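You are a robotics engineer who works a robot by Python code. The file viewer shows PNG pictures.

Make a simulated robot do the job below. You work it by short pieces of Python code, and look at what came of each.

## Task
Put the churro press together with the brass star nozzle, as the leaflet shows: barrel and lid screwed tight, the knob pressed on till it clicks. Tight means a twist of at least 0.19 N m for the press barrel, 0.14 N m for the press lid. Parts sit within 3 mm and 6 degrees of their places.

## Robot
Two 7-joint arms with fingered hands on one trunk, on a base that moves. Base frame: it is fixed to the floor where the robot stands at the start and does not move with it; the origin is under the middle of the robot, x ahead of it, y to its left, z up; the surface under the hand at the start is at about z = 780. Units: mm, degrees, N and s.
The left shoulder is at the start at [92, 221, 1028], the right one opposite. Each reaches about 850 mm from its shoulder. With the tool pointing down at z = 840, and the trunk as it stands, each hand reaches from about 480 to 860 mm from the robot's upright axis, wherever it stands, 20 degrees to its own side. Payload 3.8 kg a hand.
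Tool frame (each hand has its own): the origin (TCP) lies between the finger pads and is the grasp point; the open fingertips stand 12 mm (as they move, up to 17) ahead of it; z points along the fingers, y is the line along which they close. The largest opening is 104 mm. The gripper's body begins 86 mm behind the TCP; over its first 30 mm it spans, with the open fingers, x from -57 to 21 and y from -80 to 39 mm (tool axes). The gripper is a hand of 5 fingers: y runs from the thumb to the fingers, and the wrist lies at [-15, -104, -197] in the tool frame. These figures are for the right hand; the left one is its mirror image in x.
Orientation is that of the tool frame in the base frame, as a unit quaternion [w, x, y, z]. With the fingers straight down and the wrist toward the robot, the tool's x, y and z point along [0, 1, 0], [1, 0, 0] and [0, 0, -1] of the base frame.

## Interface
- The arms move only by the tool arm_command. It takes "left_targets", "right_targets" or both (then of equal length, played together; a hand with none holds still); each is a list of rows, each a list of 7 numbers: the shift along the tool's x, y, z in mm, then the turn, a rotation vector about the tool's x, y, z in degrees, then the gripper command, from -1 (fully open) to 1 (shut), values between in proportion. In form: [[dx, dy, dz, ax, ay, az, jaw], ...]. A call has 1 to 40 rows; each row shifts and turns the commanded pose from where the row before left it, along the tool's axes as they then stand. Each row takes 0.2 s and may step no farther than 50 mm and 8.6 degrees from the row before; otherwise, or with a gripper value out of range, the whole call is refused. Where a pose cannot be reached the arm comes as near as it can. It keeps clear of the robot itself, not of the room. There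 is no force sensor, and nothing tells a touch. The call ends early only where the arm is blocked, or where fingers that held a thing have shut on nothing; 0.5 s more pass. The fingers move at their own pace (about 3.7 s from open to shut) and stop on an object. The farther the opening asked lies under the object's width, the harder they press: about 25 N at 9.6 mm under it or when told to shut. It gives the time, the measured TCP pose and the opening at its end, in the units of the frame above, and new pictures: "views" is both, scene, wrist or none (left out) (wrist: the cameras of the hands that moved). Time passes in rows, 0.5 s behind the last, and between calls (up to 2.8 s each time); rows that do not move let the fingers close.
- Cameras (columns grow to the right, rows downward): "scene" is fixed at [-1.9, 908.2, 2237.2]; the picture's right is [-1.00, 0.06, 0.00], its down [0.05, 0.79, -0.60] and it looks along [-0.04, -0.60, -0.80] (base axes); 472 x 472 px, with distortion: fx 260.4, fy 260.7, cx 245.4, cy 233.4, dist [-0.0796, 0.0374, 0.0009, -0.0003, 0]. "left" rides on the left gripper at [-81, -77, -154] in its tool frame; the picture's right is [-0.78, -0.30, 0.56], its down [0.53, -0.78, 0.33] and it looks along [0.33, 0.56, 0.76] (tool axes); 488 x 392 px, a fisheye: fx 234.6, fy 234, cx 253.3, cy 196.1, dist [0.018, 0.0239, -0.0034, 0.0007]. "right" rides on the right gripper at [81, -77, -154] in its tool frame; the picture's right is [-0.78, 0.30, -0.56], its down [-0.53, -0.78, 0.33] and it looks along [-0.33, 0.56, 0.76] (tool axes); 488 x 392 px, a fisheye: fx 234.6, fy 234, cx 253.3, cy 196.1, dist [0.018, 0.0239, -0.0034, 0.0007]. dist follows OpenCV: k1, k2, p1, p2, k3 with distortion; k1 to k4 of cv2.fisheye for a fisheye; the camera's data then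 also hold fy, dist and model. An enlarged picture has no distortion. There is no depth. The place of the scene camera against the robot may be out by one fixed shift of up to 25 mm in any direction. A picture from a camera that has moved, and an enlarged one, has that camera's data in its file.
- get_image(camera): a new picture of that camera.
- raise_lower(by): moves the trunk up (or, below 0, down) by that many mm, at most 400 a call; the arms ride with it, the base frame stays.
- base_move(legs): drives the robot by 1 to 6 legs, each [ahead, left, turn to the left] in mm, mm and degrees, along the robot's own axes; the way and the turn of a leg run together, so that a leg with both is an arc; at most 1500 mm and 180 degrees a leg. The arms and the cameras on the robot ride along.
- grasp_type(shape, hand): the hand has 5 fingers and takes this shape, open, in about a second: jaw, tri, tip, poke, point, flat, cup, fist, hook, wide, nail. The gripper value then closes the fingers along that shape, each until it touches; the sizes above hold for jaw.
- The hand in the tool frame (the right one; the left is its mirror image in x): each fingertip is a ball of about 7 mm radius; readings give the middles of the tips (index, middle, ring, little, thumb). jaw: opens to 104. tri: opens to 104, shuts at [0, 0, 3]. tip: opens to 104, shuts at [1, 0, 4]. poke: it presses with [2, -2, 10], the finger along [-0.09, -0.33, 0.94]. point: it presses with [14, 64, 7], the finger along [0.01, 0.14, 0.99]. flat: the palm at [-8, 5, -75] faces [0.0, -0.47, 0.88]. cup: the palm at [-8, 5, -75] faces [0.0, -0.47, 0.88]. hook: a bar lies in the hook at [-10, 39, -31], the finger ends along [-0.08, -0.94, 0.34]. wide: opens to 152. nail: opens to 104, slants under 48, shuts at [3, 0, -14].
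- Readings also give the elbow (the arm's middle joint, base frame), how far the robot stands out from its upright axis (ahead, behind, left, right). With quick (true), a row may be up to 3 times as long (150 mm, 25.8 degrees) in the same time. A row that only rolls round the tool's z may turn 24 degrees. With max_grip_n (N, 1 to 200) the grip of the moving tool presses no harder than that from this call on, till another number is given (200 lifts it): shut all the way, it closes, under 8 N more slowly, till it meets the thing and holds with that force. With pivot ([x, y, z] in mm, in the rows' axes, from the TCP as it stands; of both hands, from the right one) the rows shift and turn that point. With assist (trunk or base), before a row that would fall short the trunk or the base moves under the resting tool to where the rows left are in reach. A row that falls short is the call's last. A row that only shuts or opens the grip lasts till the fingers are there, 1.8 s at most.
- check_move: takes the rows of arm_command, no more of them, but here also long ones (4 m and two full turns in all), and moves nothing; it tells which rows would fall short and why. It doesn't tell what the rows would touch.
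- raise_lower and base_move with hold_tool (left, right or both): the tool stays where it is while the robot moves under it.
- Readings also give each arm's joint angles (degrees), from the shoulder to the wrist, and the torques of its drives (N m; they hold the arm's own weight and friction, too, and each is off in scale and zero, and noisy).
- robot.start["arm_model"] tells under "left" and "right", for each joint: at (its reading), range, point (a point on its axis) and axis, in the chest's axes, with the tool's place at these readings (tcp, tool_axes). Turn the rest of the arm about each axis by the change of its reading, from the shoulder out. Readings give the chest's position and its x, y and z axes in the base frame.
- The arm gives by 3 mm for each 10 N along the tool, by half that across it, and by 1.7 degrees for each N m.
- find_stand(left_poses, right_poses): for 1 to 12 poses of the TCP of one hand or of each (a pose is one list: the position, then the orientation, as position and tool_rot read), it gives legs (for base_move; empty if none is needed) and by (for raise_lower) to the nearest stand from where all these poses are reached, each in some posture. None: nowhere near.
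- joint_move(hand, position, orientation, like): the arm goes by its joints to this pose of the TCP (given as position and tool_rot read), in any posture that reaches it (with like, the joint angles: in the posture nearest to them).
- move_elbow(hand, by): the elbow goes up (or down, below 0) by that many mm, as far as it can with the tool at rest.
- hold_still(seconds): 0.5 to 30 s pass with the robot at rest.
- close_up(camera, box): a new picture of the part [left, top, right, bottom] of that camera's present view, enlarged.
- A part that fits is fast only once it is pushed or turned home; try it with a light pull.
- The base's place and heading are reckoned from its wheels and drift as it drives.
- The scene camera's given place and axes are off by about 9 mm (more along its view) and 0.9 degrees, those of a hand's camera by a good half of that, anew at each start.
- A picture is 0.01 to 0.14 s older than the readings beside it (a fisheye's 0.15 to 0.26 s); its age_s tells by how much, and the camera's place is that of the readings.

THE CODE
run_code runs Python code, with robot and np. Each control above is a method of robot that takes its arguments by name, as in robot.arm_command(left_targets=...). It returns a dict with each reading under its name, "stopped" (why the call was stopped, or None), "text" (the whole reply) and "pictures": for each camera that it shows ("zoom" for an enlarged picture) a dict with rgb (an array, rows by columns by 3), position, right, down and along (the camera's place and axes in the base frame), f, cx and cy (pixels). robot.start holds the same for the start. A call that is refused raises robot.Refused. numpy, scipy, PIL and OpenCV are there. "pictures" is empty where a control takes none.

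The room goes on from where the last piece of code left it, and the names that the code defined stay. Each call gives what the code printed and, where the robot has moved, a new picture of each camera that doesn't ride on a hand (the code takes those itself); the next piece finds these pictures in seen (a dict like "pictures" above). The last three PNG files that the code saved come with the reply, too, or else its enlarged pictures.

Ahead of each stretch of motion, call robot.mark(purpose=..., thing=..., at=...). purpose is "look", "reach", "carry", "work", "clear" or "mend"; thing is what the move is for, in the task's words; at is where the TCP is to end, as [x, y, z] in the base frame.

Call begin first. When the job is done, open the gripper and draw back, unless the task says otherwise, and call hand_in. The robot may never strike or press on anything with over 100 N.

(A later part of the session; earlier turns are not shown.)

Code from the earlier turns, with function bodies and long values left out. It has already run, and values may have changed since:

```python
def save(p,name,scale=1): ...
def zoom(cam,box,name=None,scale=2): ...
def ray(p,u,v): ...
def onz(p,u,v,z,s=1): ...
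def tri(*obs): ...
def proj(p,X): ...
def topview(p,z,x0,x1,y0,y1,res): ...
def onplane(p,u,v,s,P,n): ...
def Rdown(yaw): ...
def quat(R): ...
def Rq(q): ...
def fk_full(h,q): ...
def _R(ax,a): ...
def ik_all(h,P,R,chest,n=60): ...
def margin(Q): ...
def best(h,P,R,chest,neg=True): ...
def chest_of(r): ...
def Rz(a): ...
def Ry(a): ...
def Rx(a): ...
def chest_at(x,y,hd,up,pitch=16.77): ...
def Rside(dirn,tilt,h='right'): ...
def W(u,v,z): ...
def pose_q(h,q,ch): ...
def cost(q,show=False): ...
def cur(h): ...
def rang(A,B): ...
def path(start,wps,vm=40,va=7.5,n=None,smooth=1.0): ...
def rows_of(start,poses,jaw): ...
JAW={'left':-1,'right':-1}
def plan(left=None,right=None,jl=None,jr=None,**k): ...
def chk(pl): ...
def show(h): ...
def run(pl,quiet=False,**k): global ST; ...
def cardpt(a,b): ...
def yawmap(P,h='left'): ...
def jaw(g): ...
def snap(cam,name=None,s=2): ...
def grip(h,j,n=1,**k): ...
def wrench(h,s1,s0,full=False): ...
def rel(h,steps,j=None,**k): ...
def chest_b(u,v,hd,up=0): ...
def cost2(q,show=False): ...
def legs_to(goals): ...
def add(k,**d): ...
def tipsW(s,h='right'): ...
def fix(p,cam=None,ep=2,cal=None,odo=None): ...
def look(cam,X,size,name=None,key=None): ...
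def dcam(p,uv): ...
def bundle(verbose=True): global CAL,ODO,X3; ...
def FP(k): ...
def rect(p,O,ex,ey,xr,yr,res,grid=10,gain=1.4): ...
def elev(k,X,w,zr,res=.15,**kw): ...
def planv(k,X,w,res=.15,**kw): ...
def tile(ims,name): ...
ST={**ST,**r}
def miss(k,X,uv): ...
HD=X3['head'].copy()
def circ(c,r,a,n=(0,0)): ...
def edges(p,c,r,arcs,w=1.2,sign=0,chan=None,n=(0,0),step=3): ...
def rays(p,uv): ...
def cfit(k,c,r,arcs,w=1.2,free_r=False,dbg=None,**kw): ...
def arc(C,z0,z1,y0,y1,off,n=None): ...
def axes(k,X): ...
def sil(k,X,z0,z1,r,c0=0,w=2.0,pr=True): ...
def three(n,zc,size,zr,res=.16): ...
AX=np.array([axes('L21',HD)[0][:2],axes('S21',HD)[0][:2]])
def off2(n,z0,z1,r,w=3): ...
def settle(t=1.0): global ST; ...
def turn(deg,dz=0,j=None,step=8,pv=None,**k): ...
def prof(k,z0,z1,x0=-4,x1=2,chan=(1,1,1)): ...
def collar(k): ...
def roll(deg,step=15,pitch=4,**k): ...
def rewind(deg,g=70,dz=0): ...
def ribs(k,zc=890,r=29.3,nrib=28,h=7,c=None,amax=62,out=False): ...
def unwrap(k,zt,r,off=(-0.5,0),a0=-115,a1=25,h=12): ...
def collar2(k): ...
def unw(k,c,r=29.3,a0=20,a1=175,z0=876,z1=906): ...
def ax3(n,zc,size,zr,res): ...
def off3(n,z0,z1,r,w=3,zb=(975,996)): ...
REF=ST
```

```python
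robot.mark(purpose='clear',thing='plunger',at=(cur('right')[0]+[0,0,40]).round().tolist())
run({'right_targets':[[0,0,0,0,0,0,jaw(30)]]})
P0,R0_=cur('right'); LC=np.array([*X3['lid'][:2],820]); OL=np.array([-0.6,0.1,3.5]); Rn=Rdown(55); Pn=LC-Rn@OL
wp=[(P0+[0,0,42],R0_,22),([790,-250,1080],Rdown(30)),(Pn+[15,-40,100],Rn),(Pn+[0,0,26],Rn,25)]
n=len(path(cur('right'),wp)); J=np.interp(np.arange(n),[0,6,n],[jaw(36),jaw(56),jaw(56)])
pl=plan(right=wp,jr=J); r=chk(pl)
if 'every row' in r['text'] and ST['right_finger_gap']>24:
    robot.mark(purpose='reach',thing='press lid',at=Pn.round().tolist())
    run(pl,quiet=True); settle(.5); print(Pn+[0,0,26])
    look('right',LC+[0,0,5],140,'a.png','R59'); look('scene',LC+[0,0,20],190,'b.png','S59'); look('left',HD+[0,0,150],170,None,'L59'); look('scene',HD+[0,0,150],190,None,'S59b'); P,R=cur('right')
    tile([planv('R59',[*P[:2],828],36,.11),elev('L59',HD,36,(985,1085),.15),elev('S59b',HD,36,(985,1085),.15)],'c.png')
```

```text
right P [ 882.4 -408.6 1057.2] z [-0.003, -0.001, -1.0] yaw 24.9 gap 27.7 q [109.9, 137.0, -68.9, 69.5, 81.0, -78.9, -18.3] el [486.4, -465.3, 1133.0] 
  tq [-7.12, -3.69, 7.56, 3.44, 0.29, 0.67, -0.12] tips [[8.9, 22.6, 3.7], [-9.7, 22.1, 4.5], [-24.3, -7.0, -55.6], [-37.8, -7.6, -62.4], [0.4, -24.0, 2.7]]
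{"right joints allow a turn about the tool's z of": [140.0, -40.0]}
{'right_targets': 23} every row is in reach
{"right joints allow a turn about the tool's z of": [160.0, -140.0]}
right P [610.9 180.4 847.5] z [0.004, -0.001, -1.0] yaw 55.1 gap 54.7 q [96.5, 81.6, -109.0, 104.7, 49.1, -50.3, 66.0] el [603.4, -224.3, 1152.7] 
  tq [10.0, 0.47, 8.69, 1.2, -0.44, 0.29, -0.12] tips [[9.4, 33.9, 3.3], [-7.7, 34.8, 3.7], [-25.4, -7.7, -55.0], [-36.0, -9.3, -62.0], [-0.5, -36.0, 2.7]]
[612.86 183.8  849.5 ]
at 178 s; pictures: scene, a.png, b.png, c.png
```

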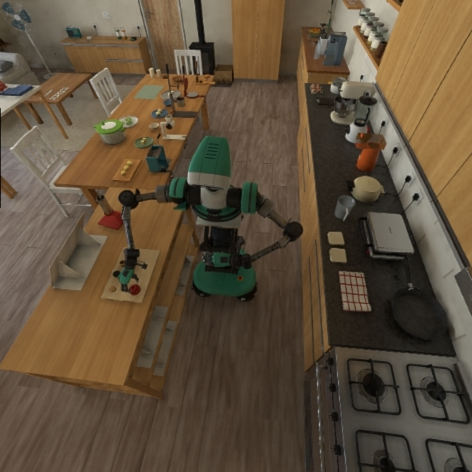

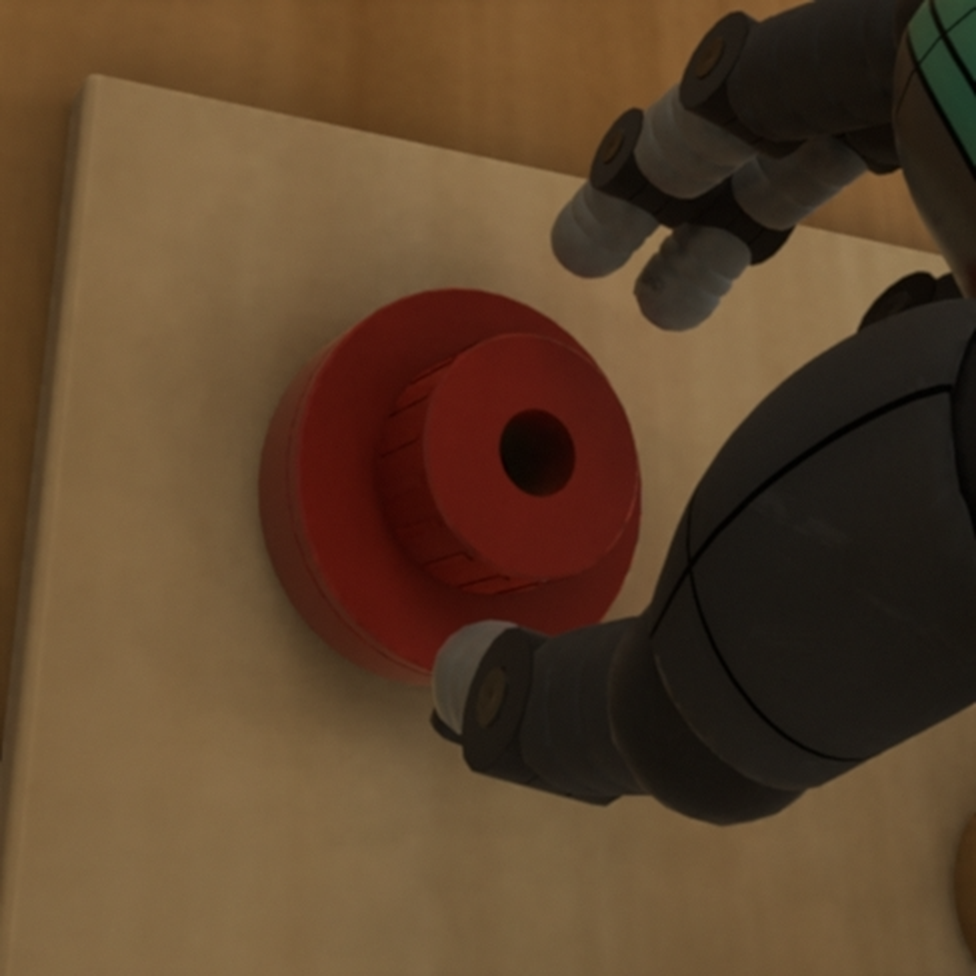

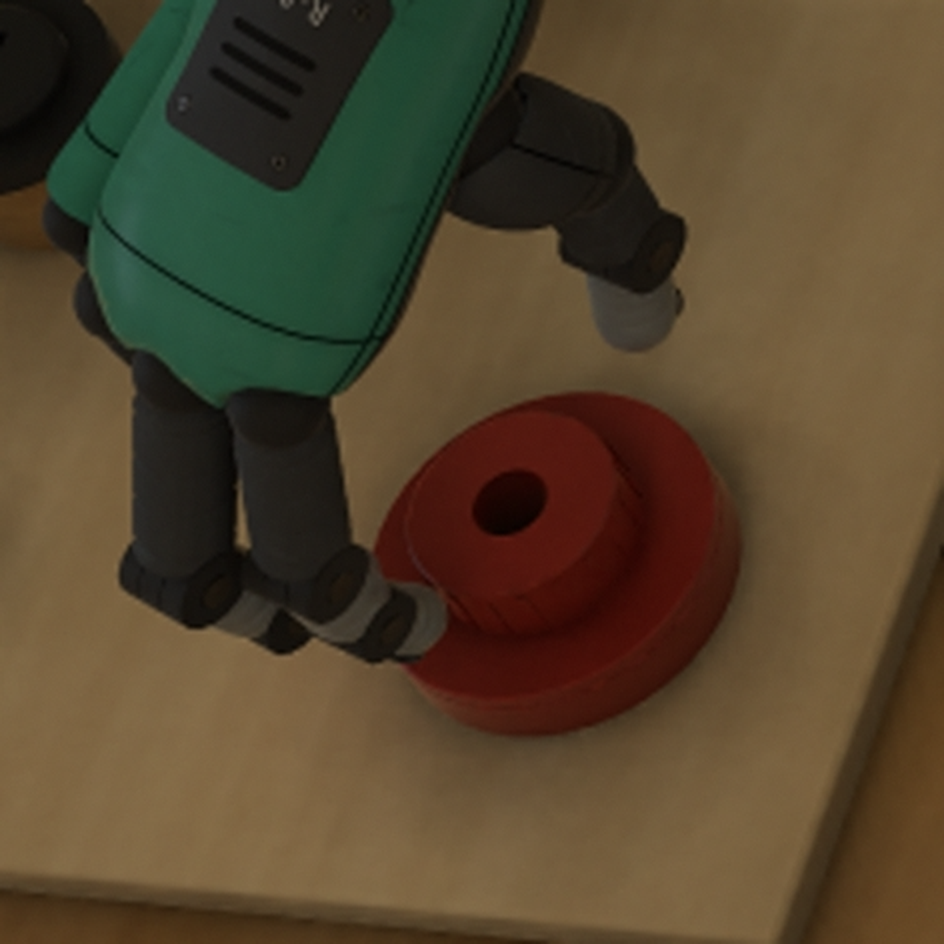

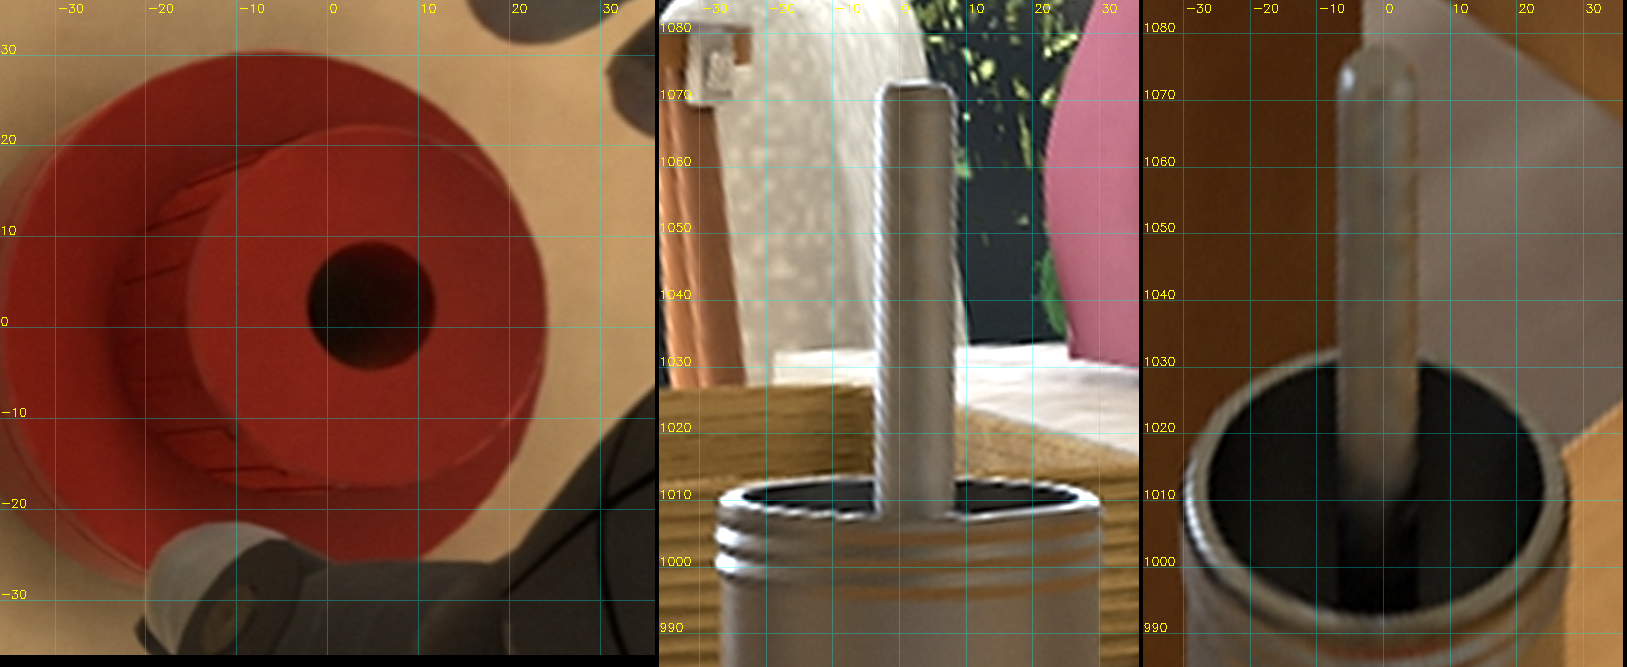

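```python
rel('right',[[2.4,1.5,-4],[1.6,1.0,-8],[0,0,-8],[0,0,-4]],j=jaw(50),quiet=True); settle(.5)
look('right',LC,140,None,'R60'); P,R=cur('right'); c,_=cfit('R60',[*P[:2],828],7,[(0,360)],w=3.5,free_r=True); o=R.T@(c-P); print(o)
if np.hypot(o[0]+.6,o[1])<2.2:
    grip('right',1,max_grip_n=12); settle(.5)
    look('right',LC,140,'a.png','R61'); look('scene',LC+[0,0,10],170,'b.png','S61'); P,R=cur('right'); c,_=cfit('R61',[*P[:2],828],7,[(0,360)],w=3.5,free_r=True); print(R.T@(c-P))
```

```text
{"right joints allow a turn about the tool's z of": [150.0, -30.0]}
right P [616.2 183.6 823.9] z [0.004, -0.001, -1.0] yaw 55.1 gap 49.4 q [93.7, 79.7, -109.8, 101.5, 47.3, -46.8, 67.7] el [604.3, -212.9, 1149.9] 
  tq [9.86, 0.81, 8.47, 1.05, -0.45, 0.24, -0.12] tips [[8.4, 32.5, 3.6], [-8.0, 32.5, 2.9], [-25.4, -7.7, -55.0], [-36.5, -8.1, -61.7], [-0.6, -32.5, 2.9]]
  fit [616.34 185.14 828.  ] r 7.12 med 0.01 n 120 120
[ 0.75  1.35 -4.1 ]
right P [616.2 183.7 823.9] z [0.004, -0.001, -1.0] yaw 55.1 gap 32.5 q [93.7, 79.7, -109.8, 101.5, 47.2, -46.8, 67.8] el [604.3, -212.9, 1149.9] 
  tq [9.57, 0.38, 8.63, 0.95, -0.48, 0.32, -0.1] tips [[8.9, 22.5, 3.5], [-9.1, 21.9, 3.6], [-25.4, -6.4, -60.1], [-35.9, -6.8, -66.7], [0.5, -26.1, 2.5]]
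{"right joints allow a turn about the tool's z of": [150.0, -30.0]}
right P [616.2 183.6 823.7] z [0.004, -0.001, -1.0] yaw 55.1 gap 32.4 q [93.7, 79.7, -109.8, 101.5, 47.2, -46.8, 67.8] el [604.3, -212.9, 1149.9] 
  tq [9.94, 0.09, 8.9, 0.87, -0.44, 0.26, -0.14] tips [[8.9, 22.5, 3.5], [-9.1, 21.9, 3.6], [-24.7, -5.8, -63.6], [-35.8, -6.6, -68.4], [0.5, -26.1, 2.5]]
  fit [617.26 186.78 828.  ] r 7.13 med 0.02 n 120 120
[ 0.93  3.22 -4.3 ]
at 182 s; pictures: scene, a.png, b.png
```

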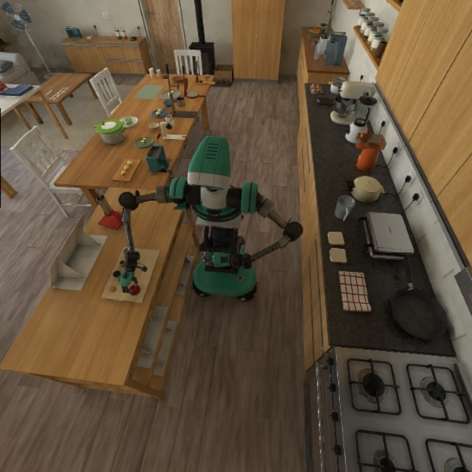

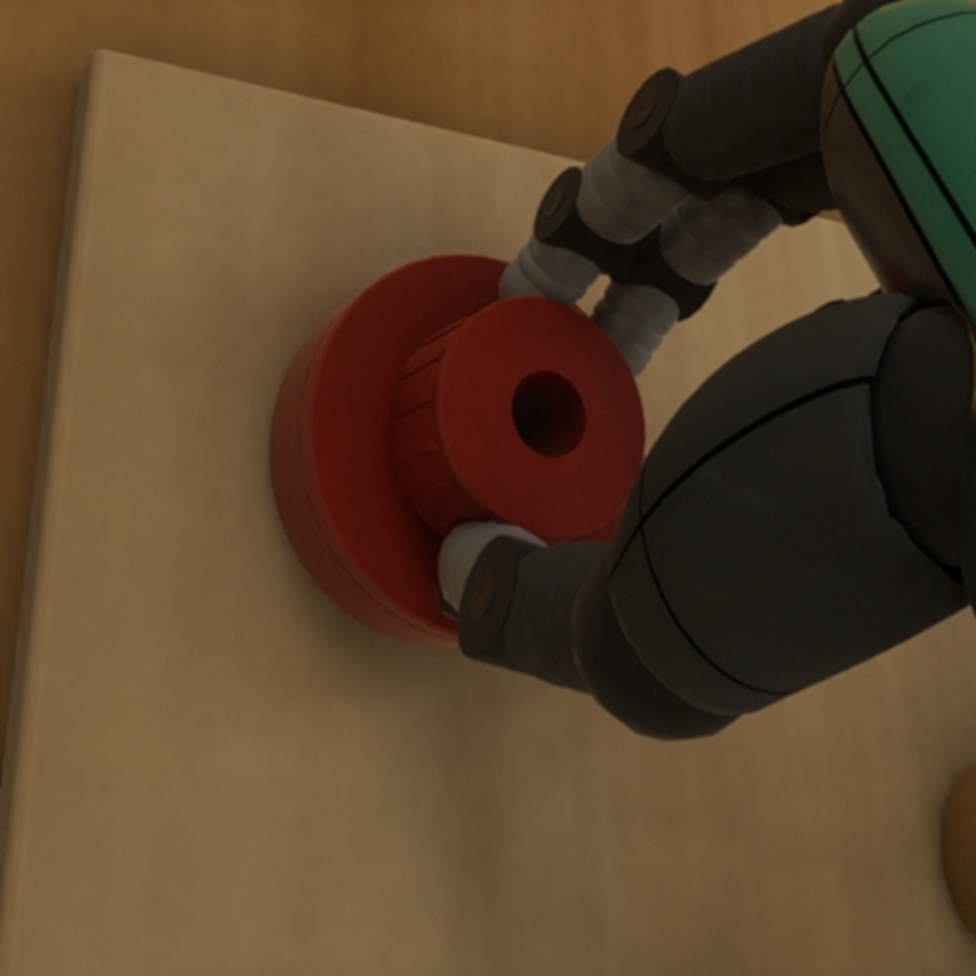

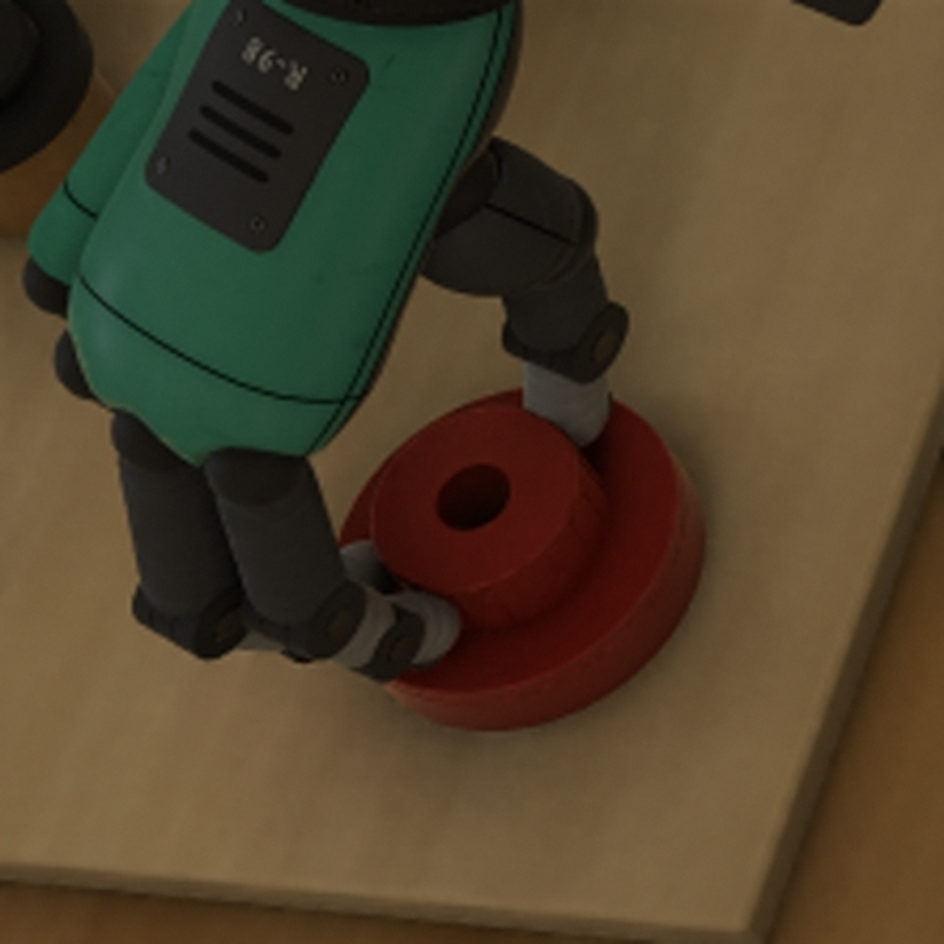

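```python
P0,R0_=cur('right'); OL=np.array([1.5,2.5,0]); HA=np.array([882.5,-409.5,0]); ok=False
for ys in (48,40,30):
    Rs=Rz(ys-55.1)@R0_; Ps=HA+[0,0,1112]-Rs@OL
    wp=[(P0+[0,0,25],R0_,15),(P0+[25,-50,100],R0_),([790,-260,1110],Rz(-12)@R0_),(Ps+[-8,10,18],Rs,28),(Ps,Rs,12)]
    pl=plan(right=wp,vm=38); r=chk(pl)
    if 'every row' in r['text']: ok=True; break
if ok:
    robot.mark(purpose='carry',thing='press lid',at=(Ps-[0,0,72]).round().tolist())
    run(pl,quiet=True); settle(.7); print(Ps); ax3(62,180,170,(985,1140),.16)
```

```text
{'right_targets': 26} every row is in reach
{"right joints allow a turn about the tool's z of": [150.0, -10.0]}
right P [ 882.9 -411.4 1112.6] z [0.006, -0.002, -1.0] yaw 47.7 gap 31.7 q [98.1, 125.2, -51.5, 45.5, 89.7, -92.8, -48.1] el [527.7, -430.7, 1178.2] 
  tq [-6.04, 0.0, 5.85, 4.3, 0.67, 0.5, -0.12] tips [[8.9, 22.5, 3.5], [-9.2, 20.8, 4.3], [-25.3, -4.1, -65.8], [-36.6, -4.6, -71.0], [0.5, -26.1, 2.5]]
[ 881.94 -412.36 1112.  ]
at 188 s; pictures: scene, a.png, c.png
```

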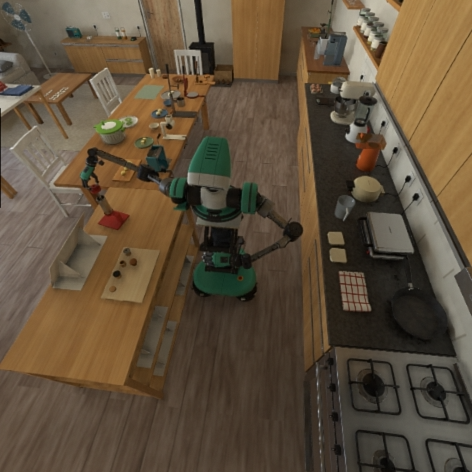

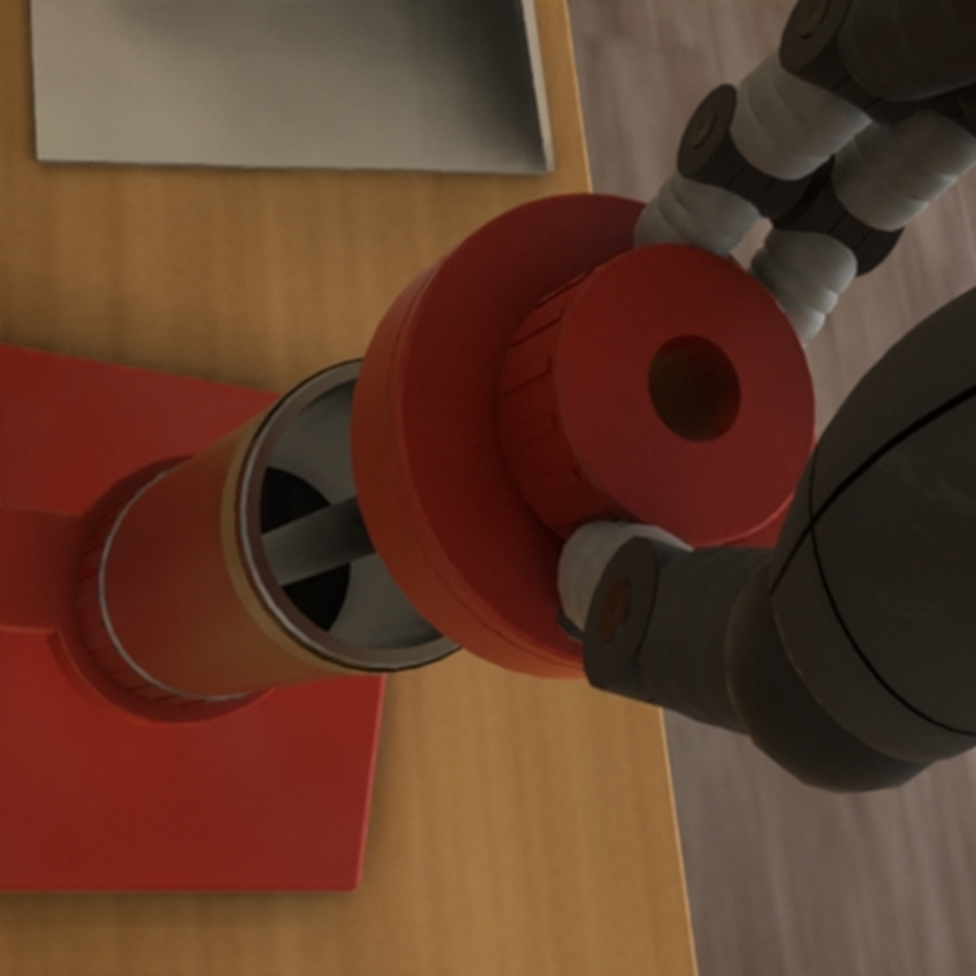

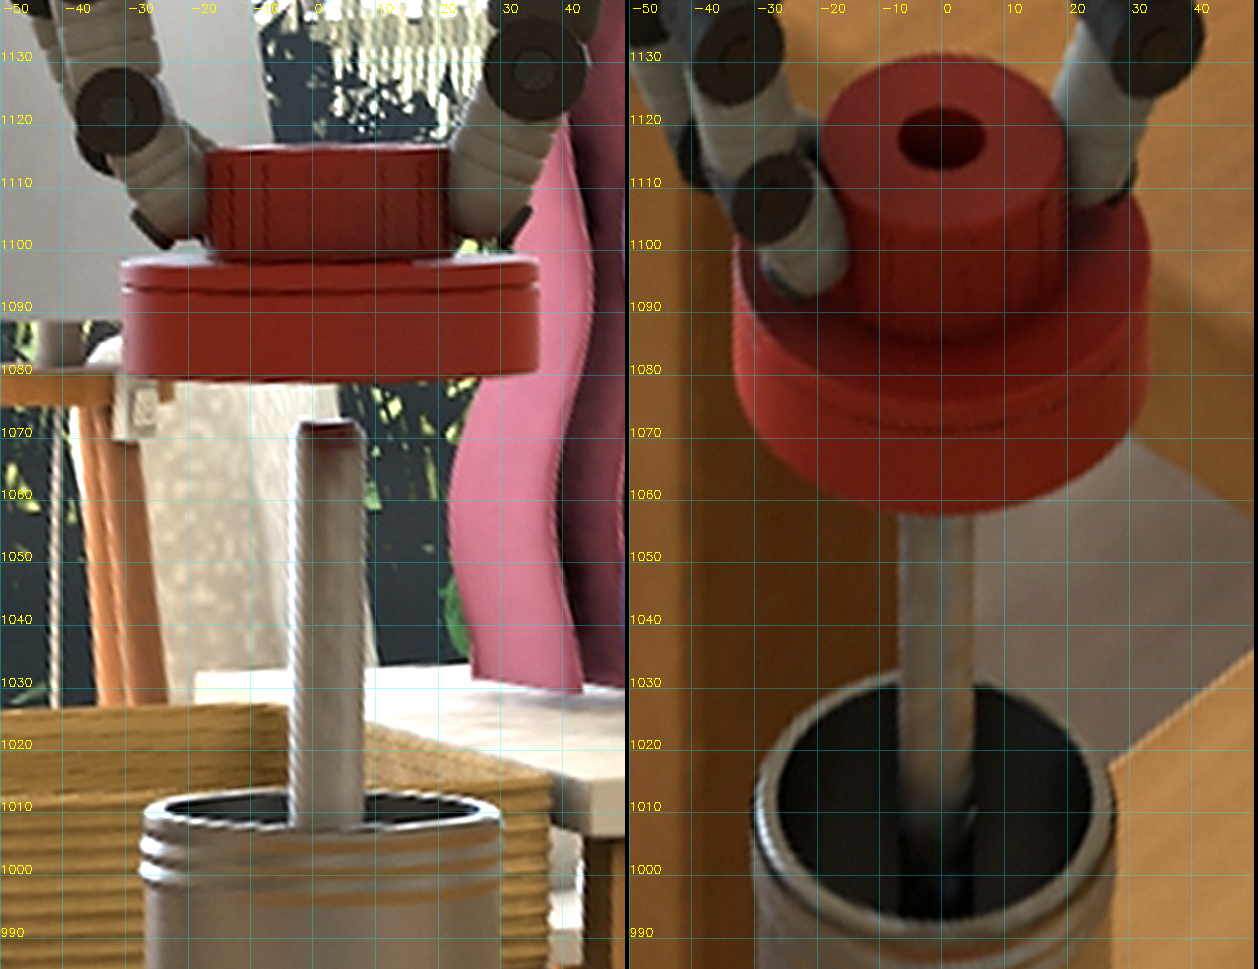

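```python
rel('right',[[1.0,-.5,-5],[.6,-.2,-6],[0,0,-4]],quiet=True); settle(.5); ax3(63,175,160,(985,1130),.15); REF=ST
d=[sil('L63',HD,1067,1076,33.5,2,3)-sil('L63',HD,1015,1027,6,2,2.5),sil('S63',HD,1068,1080,33.5,-1,3)-sil('S63',HD,1020,1038,6,-1,2)]; print(d,np.linalg.solve(AX,d))
P,R=cur('right'); tile([planv('R63',[*HD[:2],1012],36,.1),planv('R63',[*HD[:2],1012+91],36,.1)],'b.png')
```

```text
{"right joints allow a turn about the tool's z of": [160.0, -10.0]}
right P [ 883.6 -413.3 1098.1] z [0.004, -0.001, -1.0] yaw 47.7 gap 31.8 q [101.3, 125.9, -54.6, 46.9, 89.3, -91.8, -48.4] el [525.0, -433.7, 1167.3] 
  tq [-6.75, -1.5, 6.05, 4.23, 0.67, 0.5, -0.08] tips [[8.9, 22.5, 3.5], [-9.2, 20.8, 4.3], [-25.3, -4.1, -65.8], [-36.6, -4.6, -71.0], [-1.1, -25.1, 3.1]]
  L63 1067 1076 centre 2.45 r 34.37
  L63 1015 1027 centre 2.26 r 6.03
  S63 1068 1080 centre 0.00 r 33.16
  S63 1020 1038 centre -0.90 r 6.09
[np.float64(0.18999999999999595), np.float64(0.9049999999999723)] [-1.53  0.68]
at 190 s; pictures: scene, a.png, c.png, b.png
```

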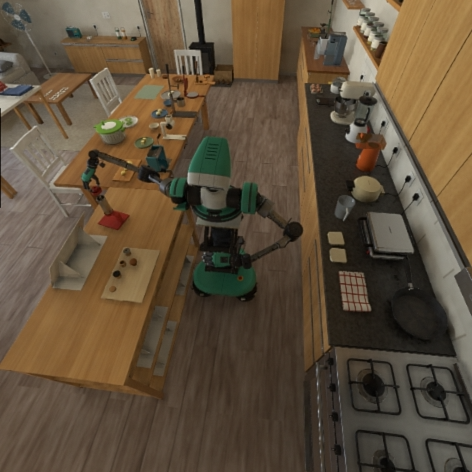

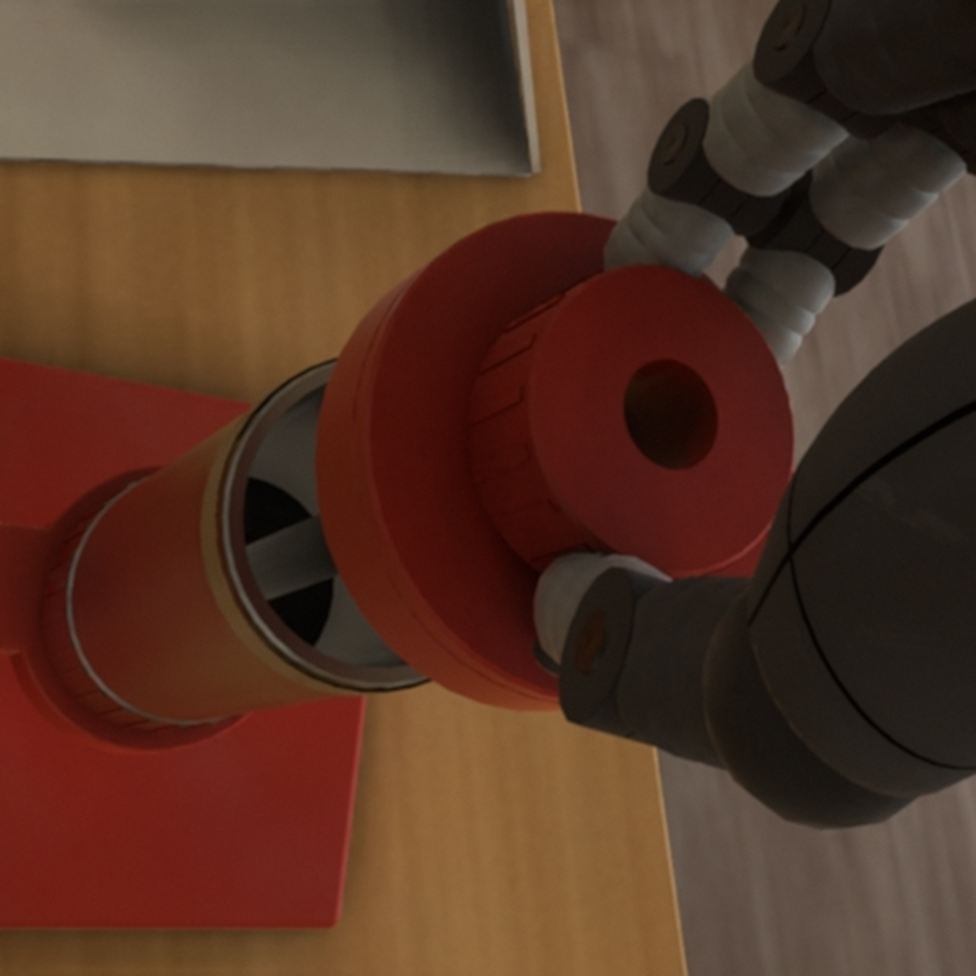

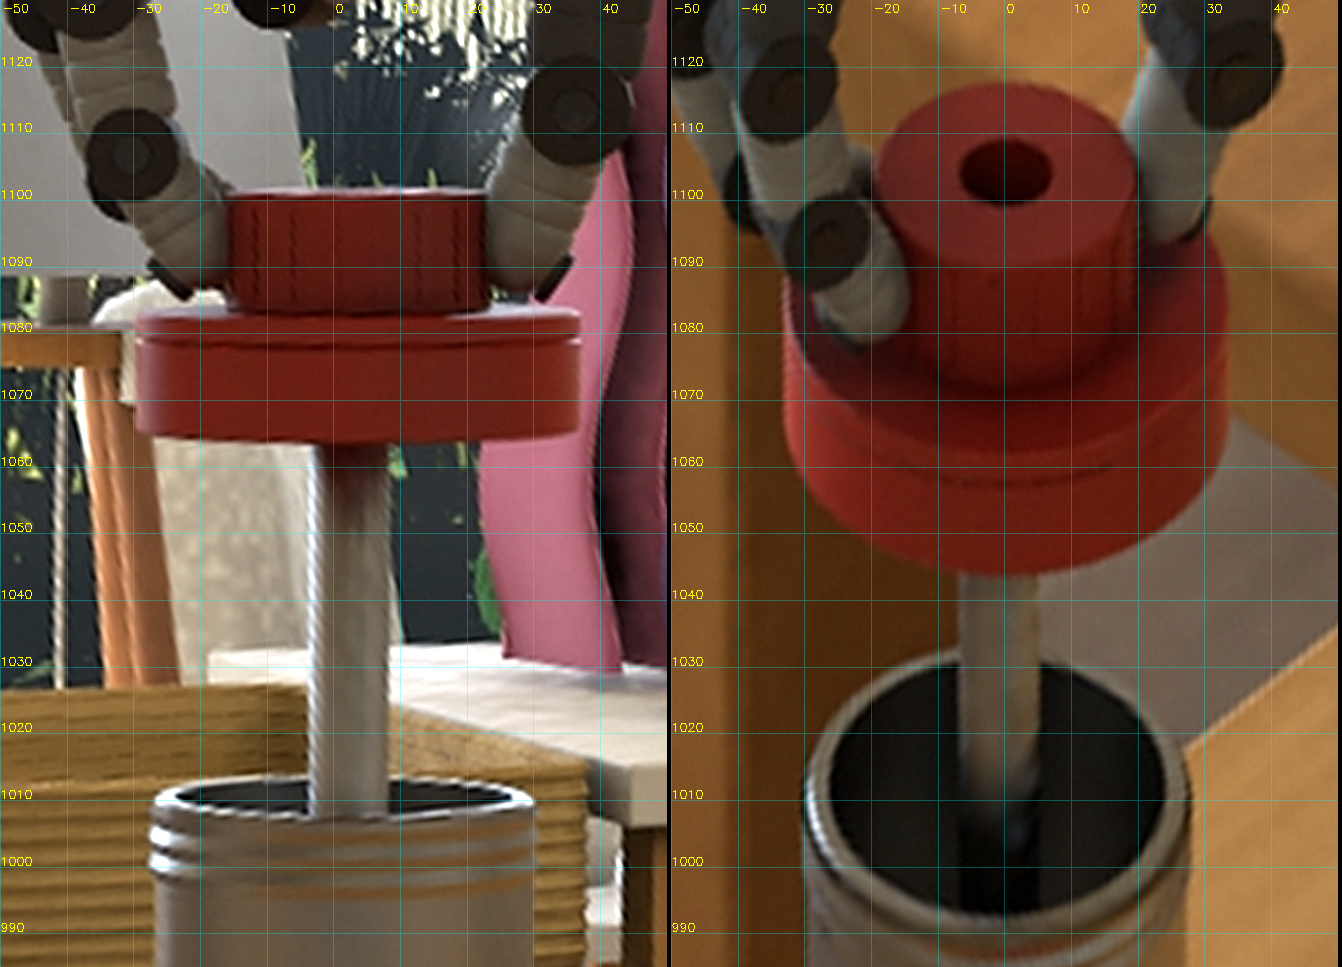

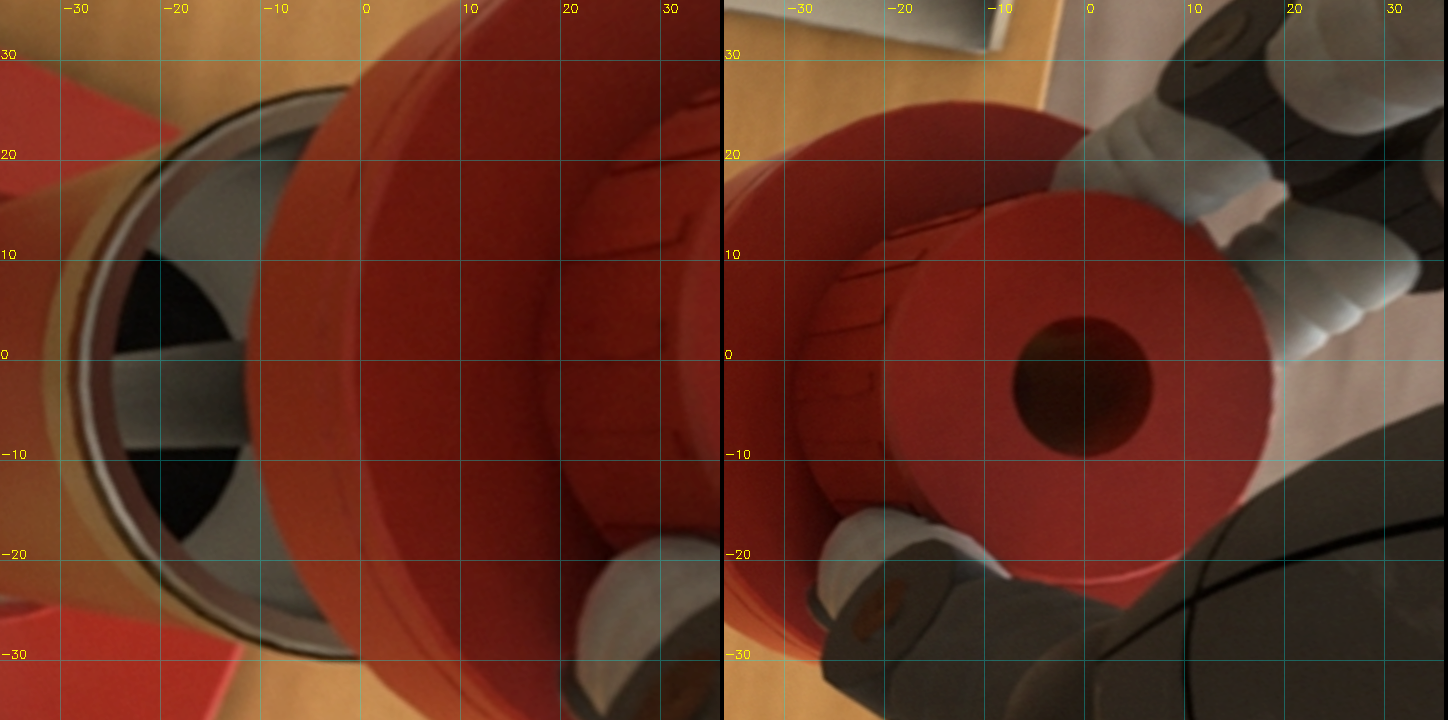

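```python
print(cur('right'))
print(JAW)
```

```text
(array([ 883.6, -413.3, 1098.1]), array([[-0.74,  0.67,  0.  ],
       [ 0.67,  0.74, -0.  ],
       [-0.  ,  0.  , -1.  ]]))
{'left': -0.26923076923076916, 'right': 1.0}
at 190 s; pictures: none, as the robot has not moved
```

```python
robot.mark(purpose='carry',thing='press lid',at=[884,-412,1042])
rel('right',[[.2,1.2,-2],[0,0,-4],[0,0,-6],[0,0,-8]])
w=wrench('right',ST,REF); print(w)
if abs(w[2])<7:
    rel('right',[[0,0,-10],[0,0,-10],[0,0,-7],[0,0,-3]])
settle(.5); print(wrench('right',ST,REF))
ax3(64,140,160,(985,1085),.2)
```

```text
right P [ 882.3 -411.  1077.2] z [0.003, -0.003, -1.0] yaw 47.7 gap 31.8 q [105.4, 127.3, -58.8, 49.9, 88.8, -90.3, -48.0] el [525.7, -437.4, 1156.6] 
  tq [-6.76, -2.71, 6.56, 3.94, 0.76, 0.48, -0.11] tips [[8.9, 22.5, 3.5], [-9.2, 20.8, 4.3], [-25.3, -4.1, -65.8], [-36.6, -4.6, -71.0], [-1.1, -25.1, 3.1]]
{"right joints allow a turn about the tool's z of": [160.0, -10.0]}
[-0.03  0.4   0.32]
right P [ 883.5 -411.3 1048.1] z [0.006, -0.002, -1.0] yaw 47.7 gap 30.4 q [110.3, 128.8, -64.1, 51.9, 88.3, -87.9, -48.6] el [518.9, -441.3, 1137.7] 
  tq [-6.14, -3.87, 6.16, 4.34, 0.68, 0.45, -0.09] tips [[8.9, 22.5, 3.5], [-9.2, 20.8, 4.3], [-25.3, -4.1, -65.8], [-36.6, -4.6, -71.0], [-0.2, -24.3, 2.4]]
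{"right joints allow a turn about the tool's z of": [160.0, -20.0]}
right P [ 883.4 -411.3 1048. ] z [0.006, -0.002, -1.0] yaw 47.7 gap 30.4 q [110.3, 128.8, -64.1, 51.9, 88.3, -87.9, -48.6] el [516.6, -440.2, 1136.4] 
  tq [-6.64, -4.39, 6.55, 4.38, 0.68, 0.49, -0.13] tips [[8.9, 22.5, 3.5], [-9.2, 20.8, 4.3], [-25.3, -4.1, -65.8], [-36.6, -4.6, -71.0], [-0.2, -24.3, 2.4]]
[ 0.5   0.9  -0.52]
at 193 s; pictures: scene, a.png, c.png
```

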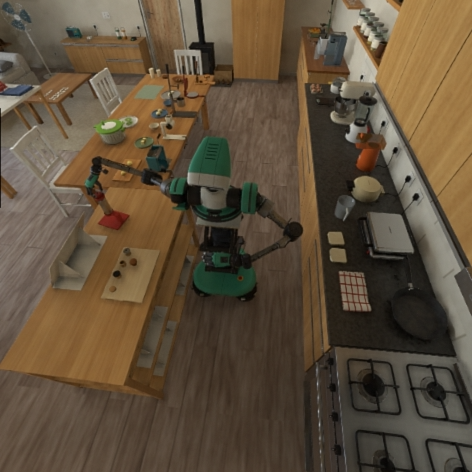

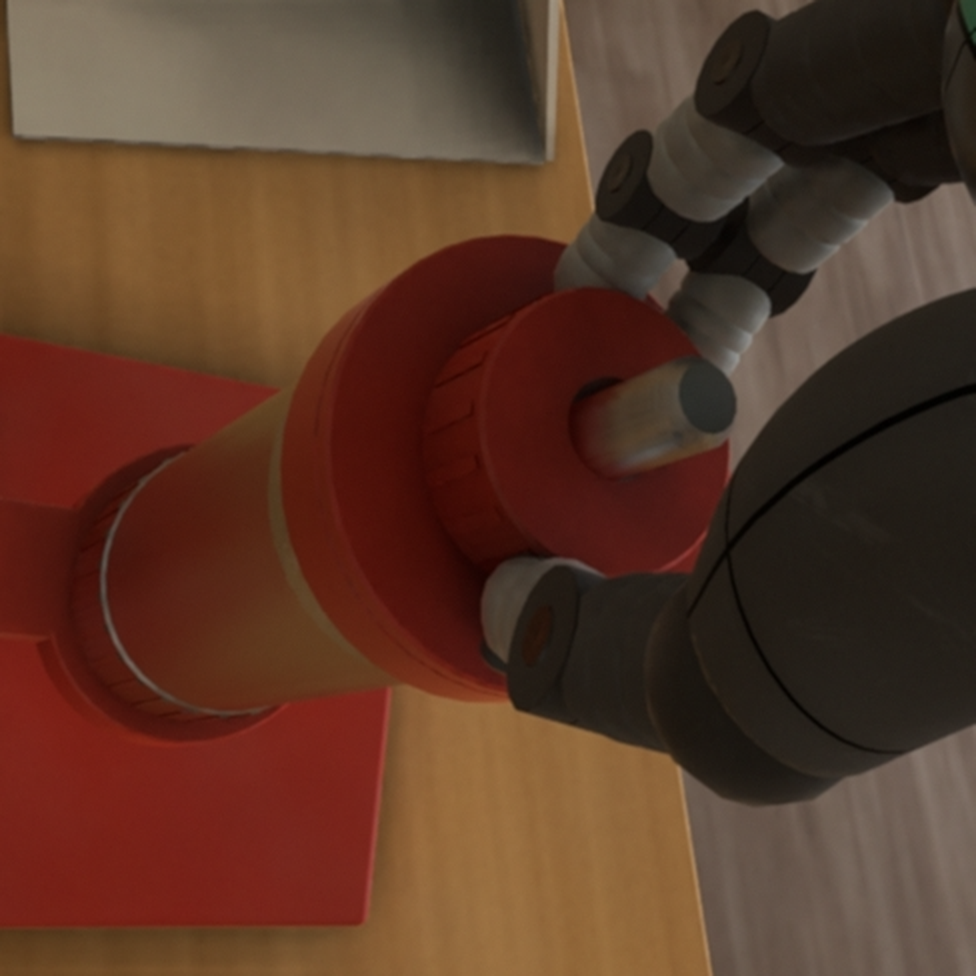

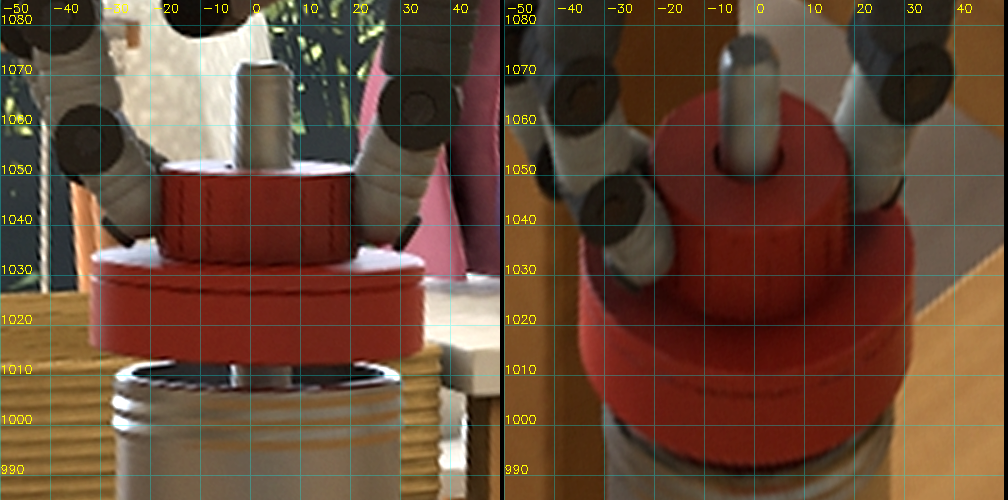

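```python
REF=dict(ST)
rel('right',[[0,0,-4],[0,0,-3]],quiet=True)
for i in range(6):
    w=wrench('right',ST,REF); print(ST['right_position'],w)
    if abs(w[2])>3.5: break
    rel('right',[[0,0,-2]],quiet=True)
settle(.5); print(wrench('right',ST,REF))
ax3(65,140,160,(985,1085),.2)
chk({'right_targets':[[0,0,0,0,0,8,1]]*19})
```

```text
{"right joints allow a turn about the tool's z of": [160.0, -20.0]}
[883.4, -411.3, 1041.4] [ 0.32  0.33 -0.47]
{"right joints allow a turn about the tool's z of": [160.0, -20.0]}
[884.7, -411.2, 1039.7] [ 0.13 -0.03 -0.13]
{"right joints allow a turn about the tool's z of": [160.0, -20.0]}
[884.2, -411.0, 1037.2] [-0.6  -0.55  0.38]
{"right joints allow a turn about the tool's z of": [160.0, -20.0]}
[884.1, -410.9, 1036.8] [ 0.37  1.19 -5.09]
right P [ 884.1 -410.9 1036.8] z [0.003, -0.003, -1.0] yaw 47.7 gap 30.2 q [112.0, 129.5, -66.0, 52.6, 88.1, -87.0, -48.9] el [515.4, -439.4, 1129.2] 
  tq [-6.09, -4.19, 5.17, 4.01, 0.51, 0.16, -0.13] tips [[8.9, 22.5, 3.5], [-9.2, 20.8, 4.3], [-25.3, -4.1, -65.8], [-36.6, -4.6, -71.0], [-0.2, -24.3, 2.4]]
[-0.28  0.98 -4.27]
{'right_targets': 19} every row is in reach
at 195 s; pictures: scene, a.png, c.png
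```

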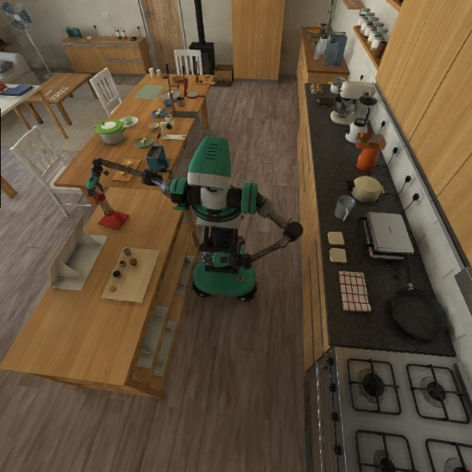

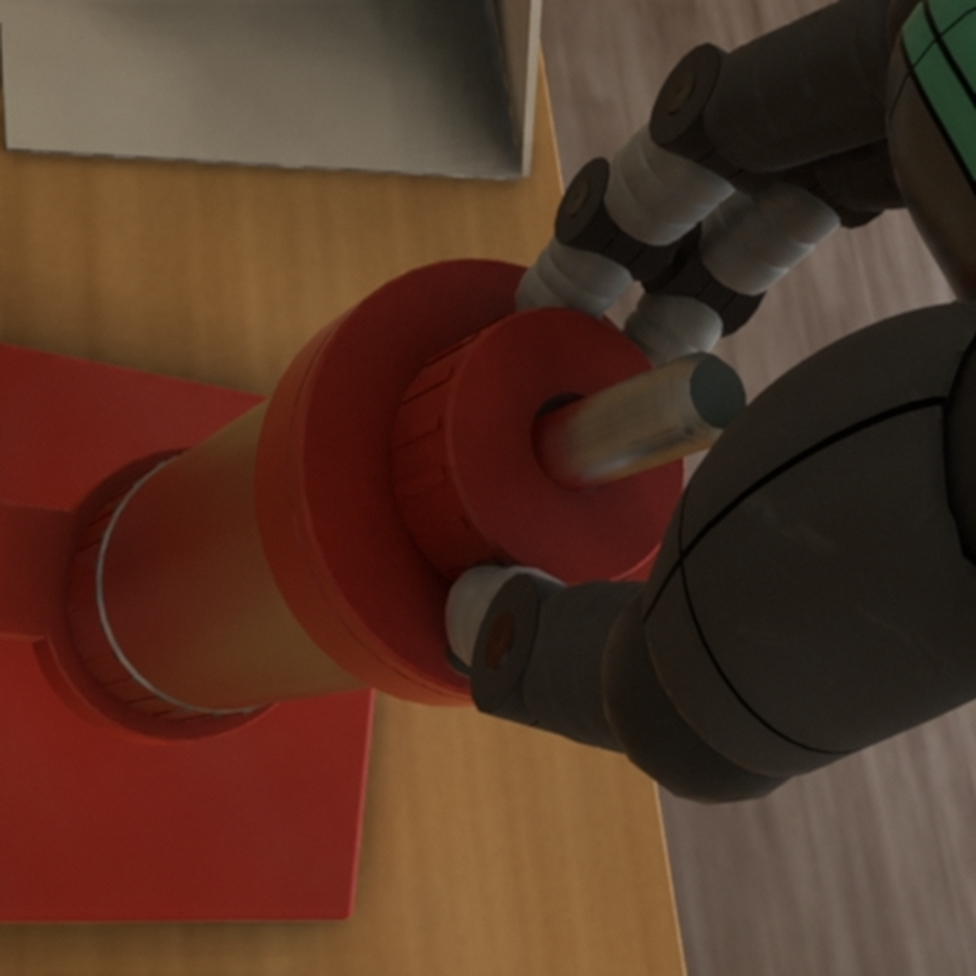

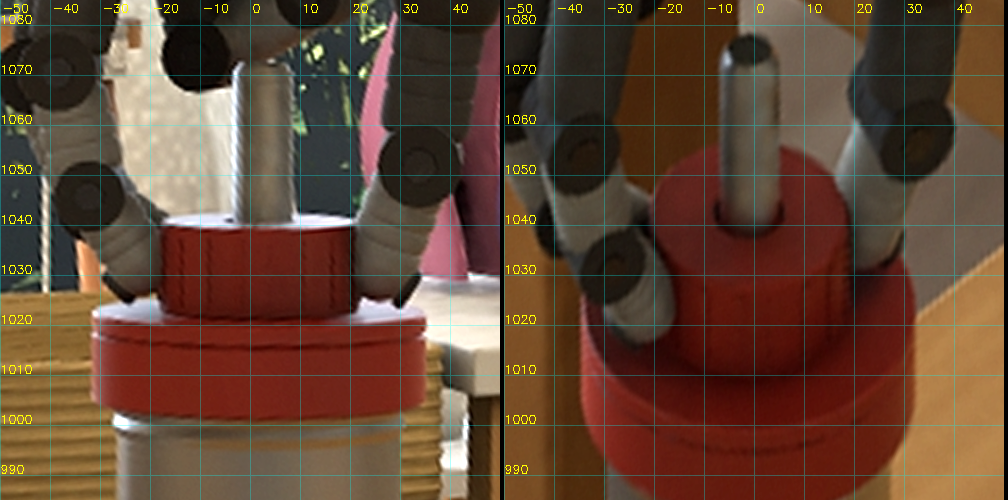

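```python
robot.mark(purpose='work',thing='press lid',at=[884,-411,1035])
def tz(): 
    return 'P %s yaw %.1f F %s tq7 %s'%(np.round(cur('right')[0],1),np.degrees(np.arctan2(cur('right')[1][1,1],cur('right')[1][0,1])),np.round(wrench('right',ST,REF,full=True),2),ST['right_joint torques'][4:])
S0=dict(ST)
turn(152,1.7,pv=[1.7,2.3,0]); print(tz())
settle(.5)
ax3(66,140,160,(985,1085),.2)
def edgez(k,z0,z1,x0=-4,x1=2):
    zs,v=prof(k,z0,z1,x0,x1); g=np.abs(np.gradient(v)); return zs[g.argmax()]
for n in (64,65,66): print(n, edgez('L%d'%n,*((1045,1055) if n==64 else (1030,1041)),x0=-12,x1=-5))
```

```text
{"right joints allow a turn about the tool's z of": [10.0, -170.0]}
P [ 880.2 -409.3 1035.2] yaw -104.3 F [ 0.13 -4.99  1.11  0.8  -0.56  0.23] tq7 [0.19, 1.05, 0.0]
right P [ 880.2 -409.3 1035.2] z [0.005, -0.005, -1.0] yaw -104.1 gap 31.2 q [92.2, 110.9, -73.9, 48.7, 48.2, -115.8, 109.5] el [571.2, -367.8, 1179.6] 
  tq [-1.09, -1.64, 6.5, 3.43, 0.15, 1.1, -0.03] tips [[7.9, 24.2, 4.0], [-8.8, 23.1, 3.9], [-25.3, -4.1, -65.8], [-36.6, -4.6, -71.0], [-1.1, -23.3, 2.7]]
64 1050.559999999995
65 1039.5599999999913
66 1038.5399999999922
at 200 s; pictures: scene, a.png, c.png
```

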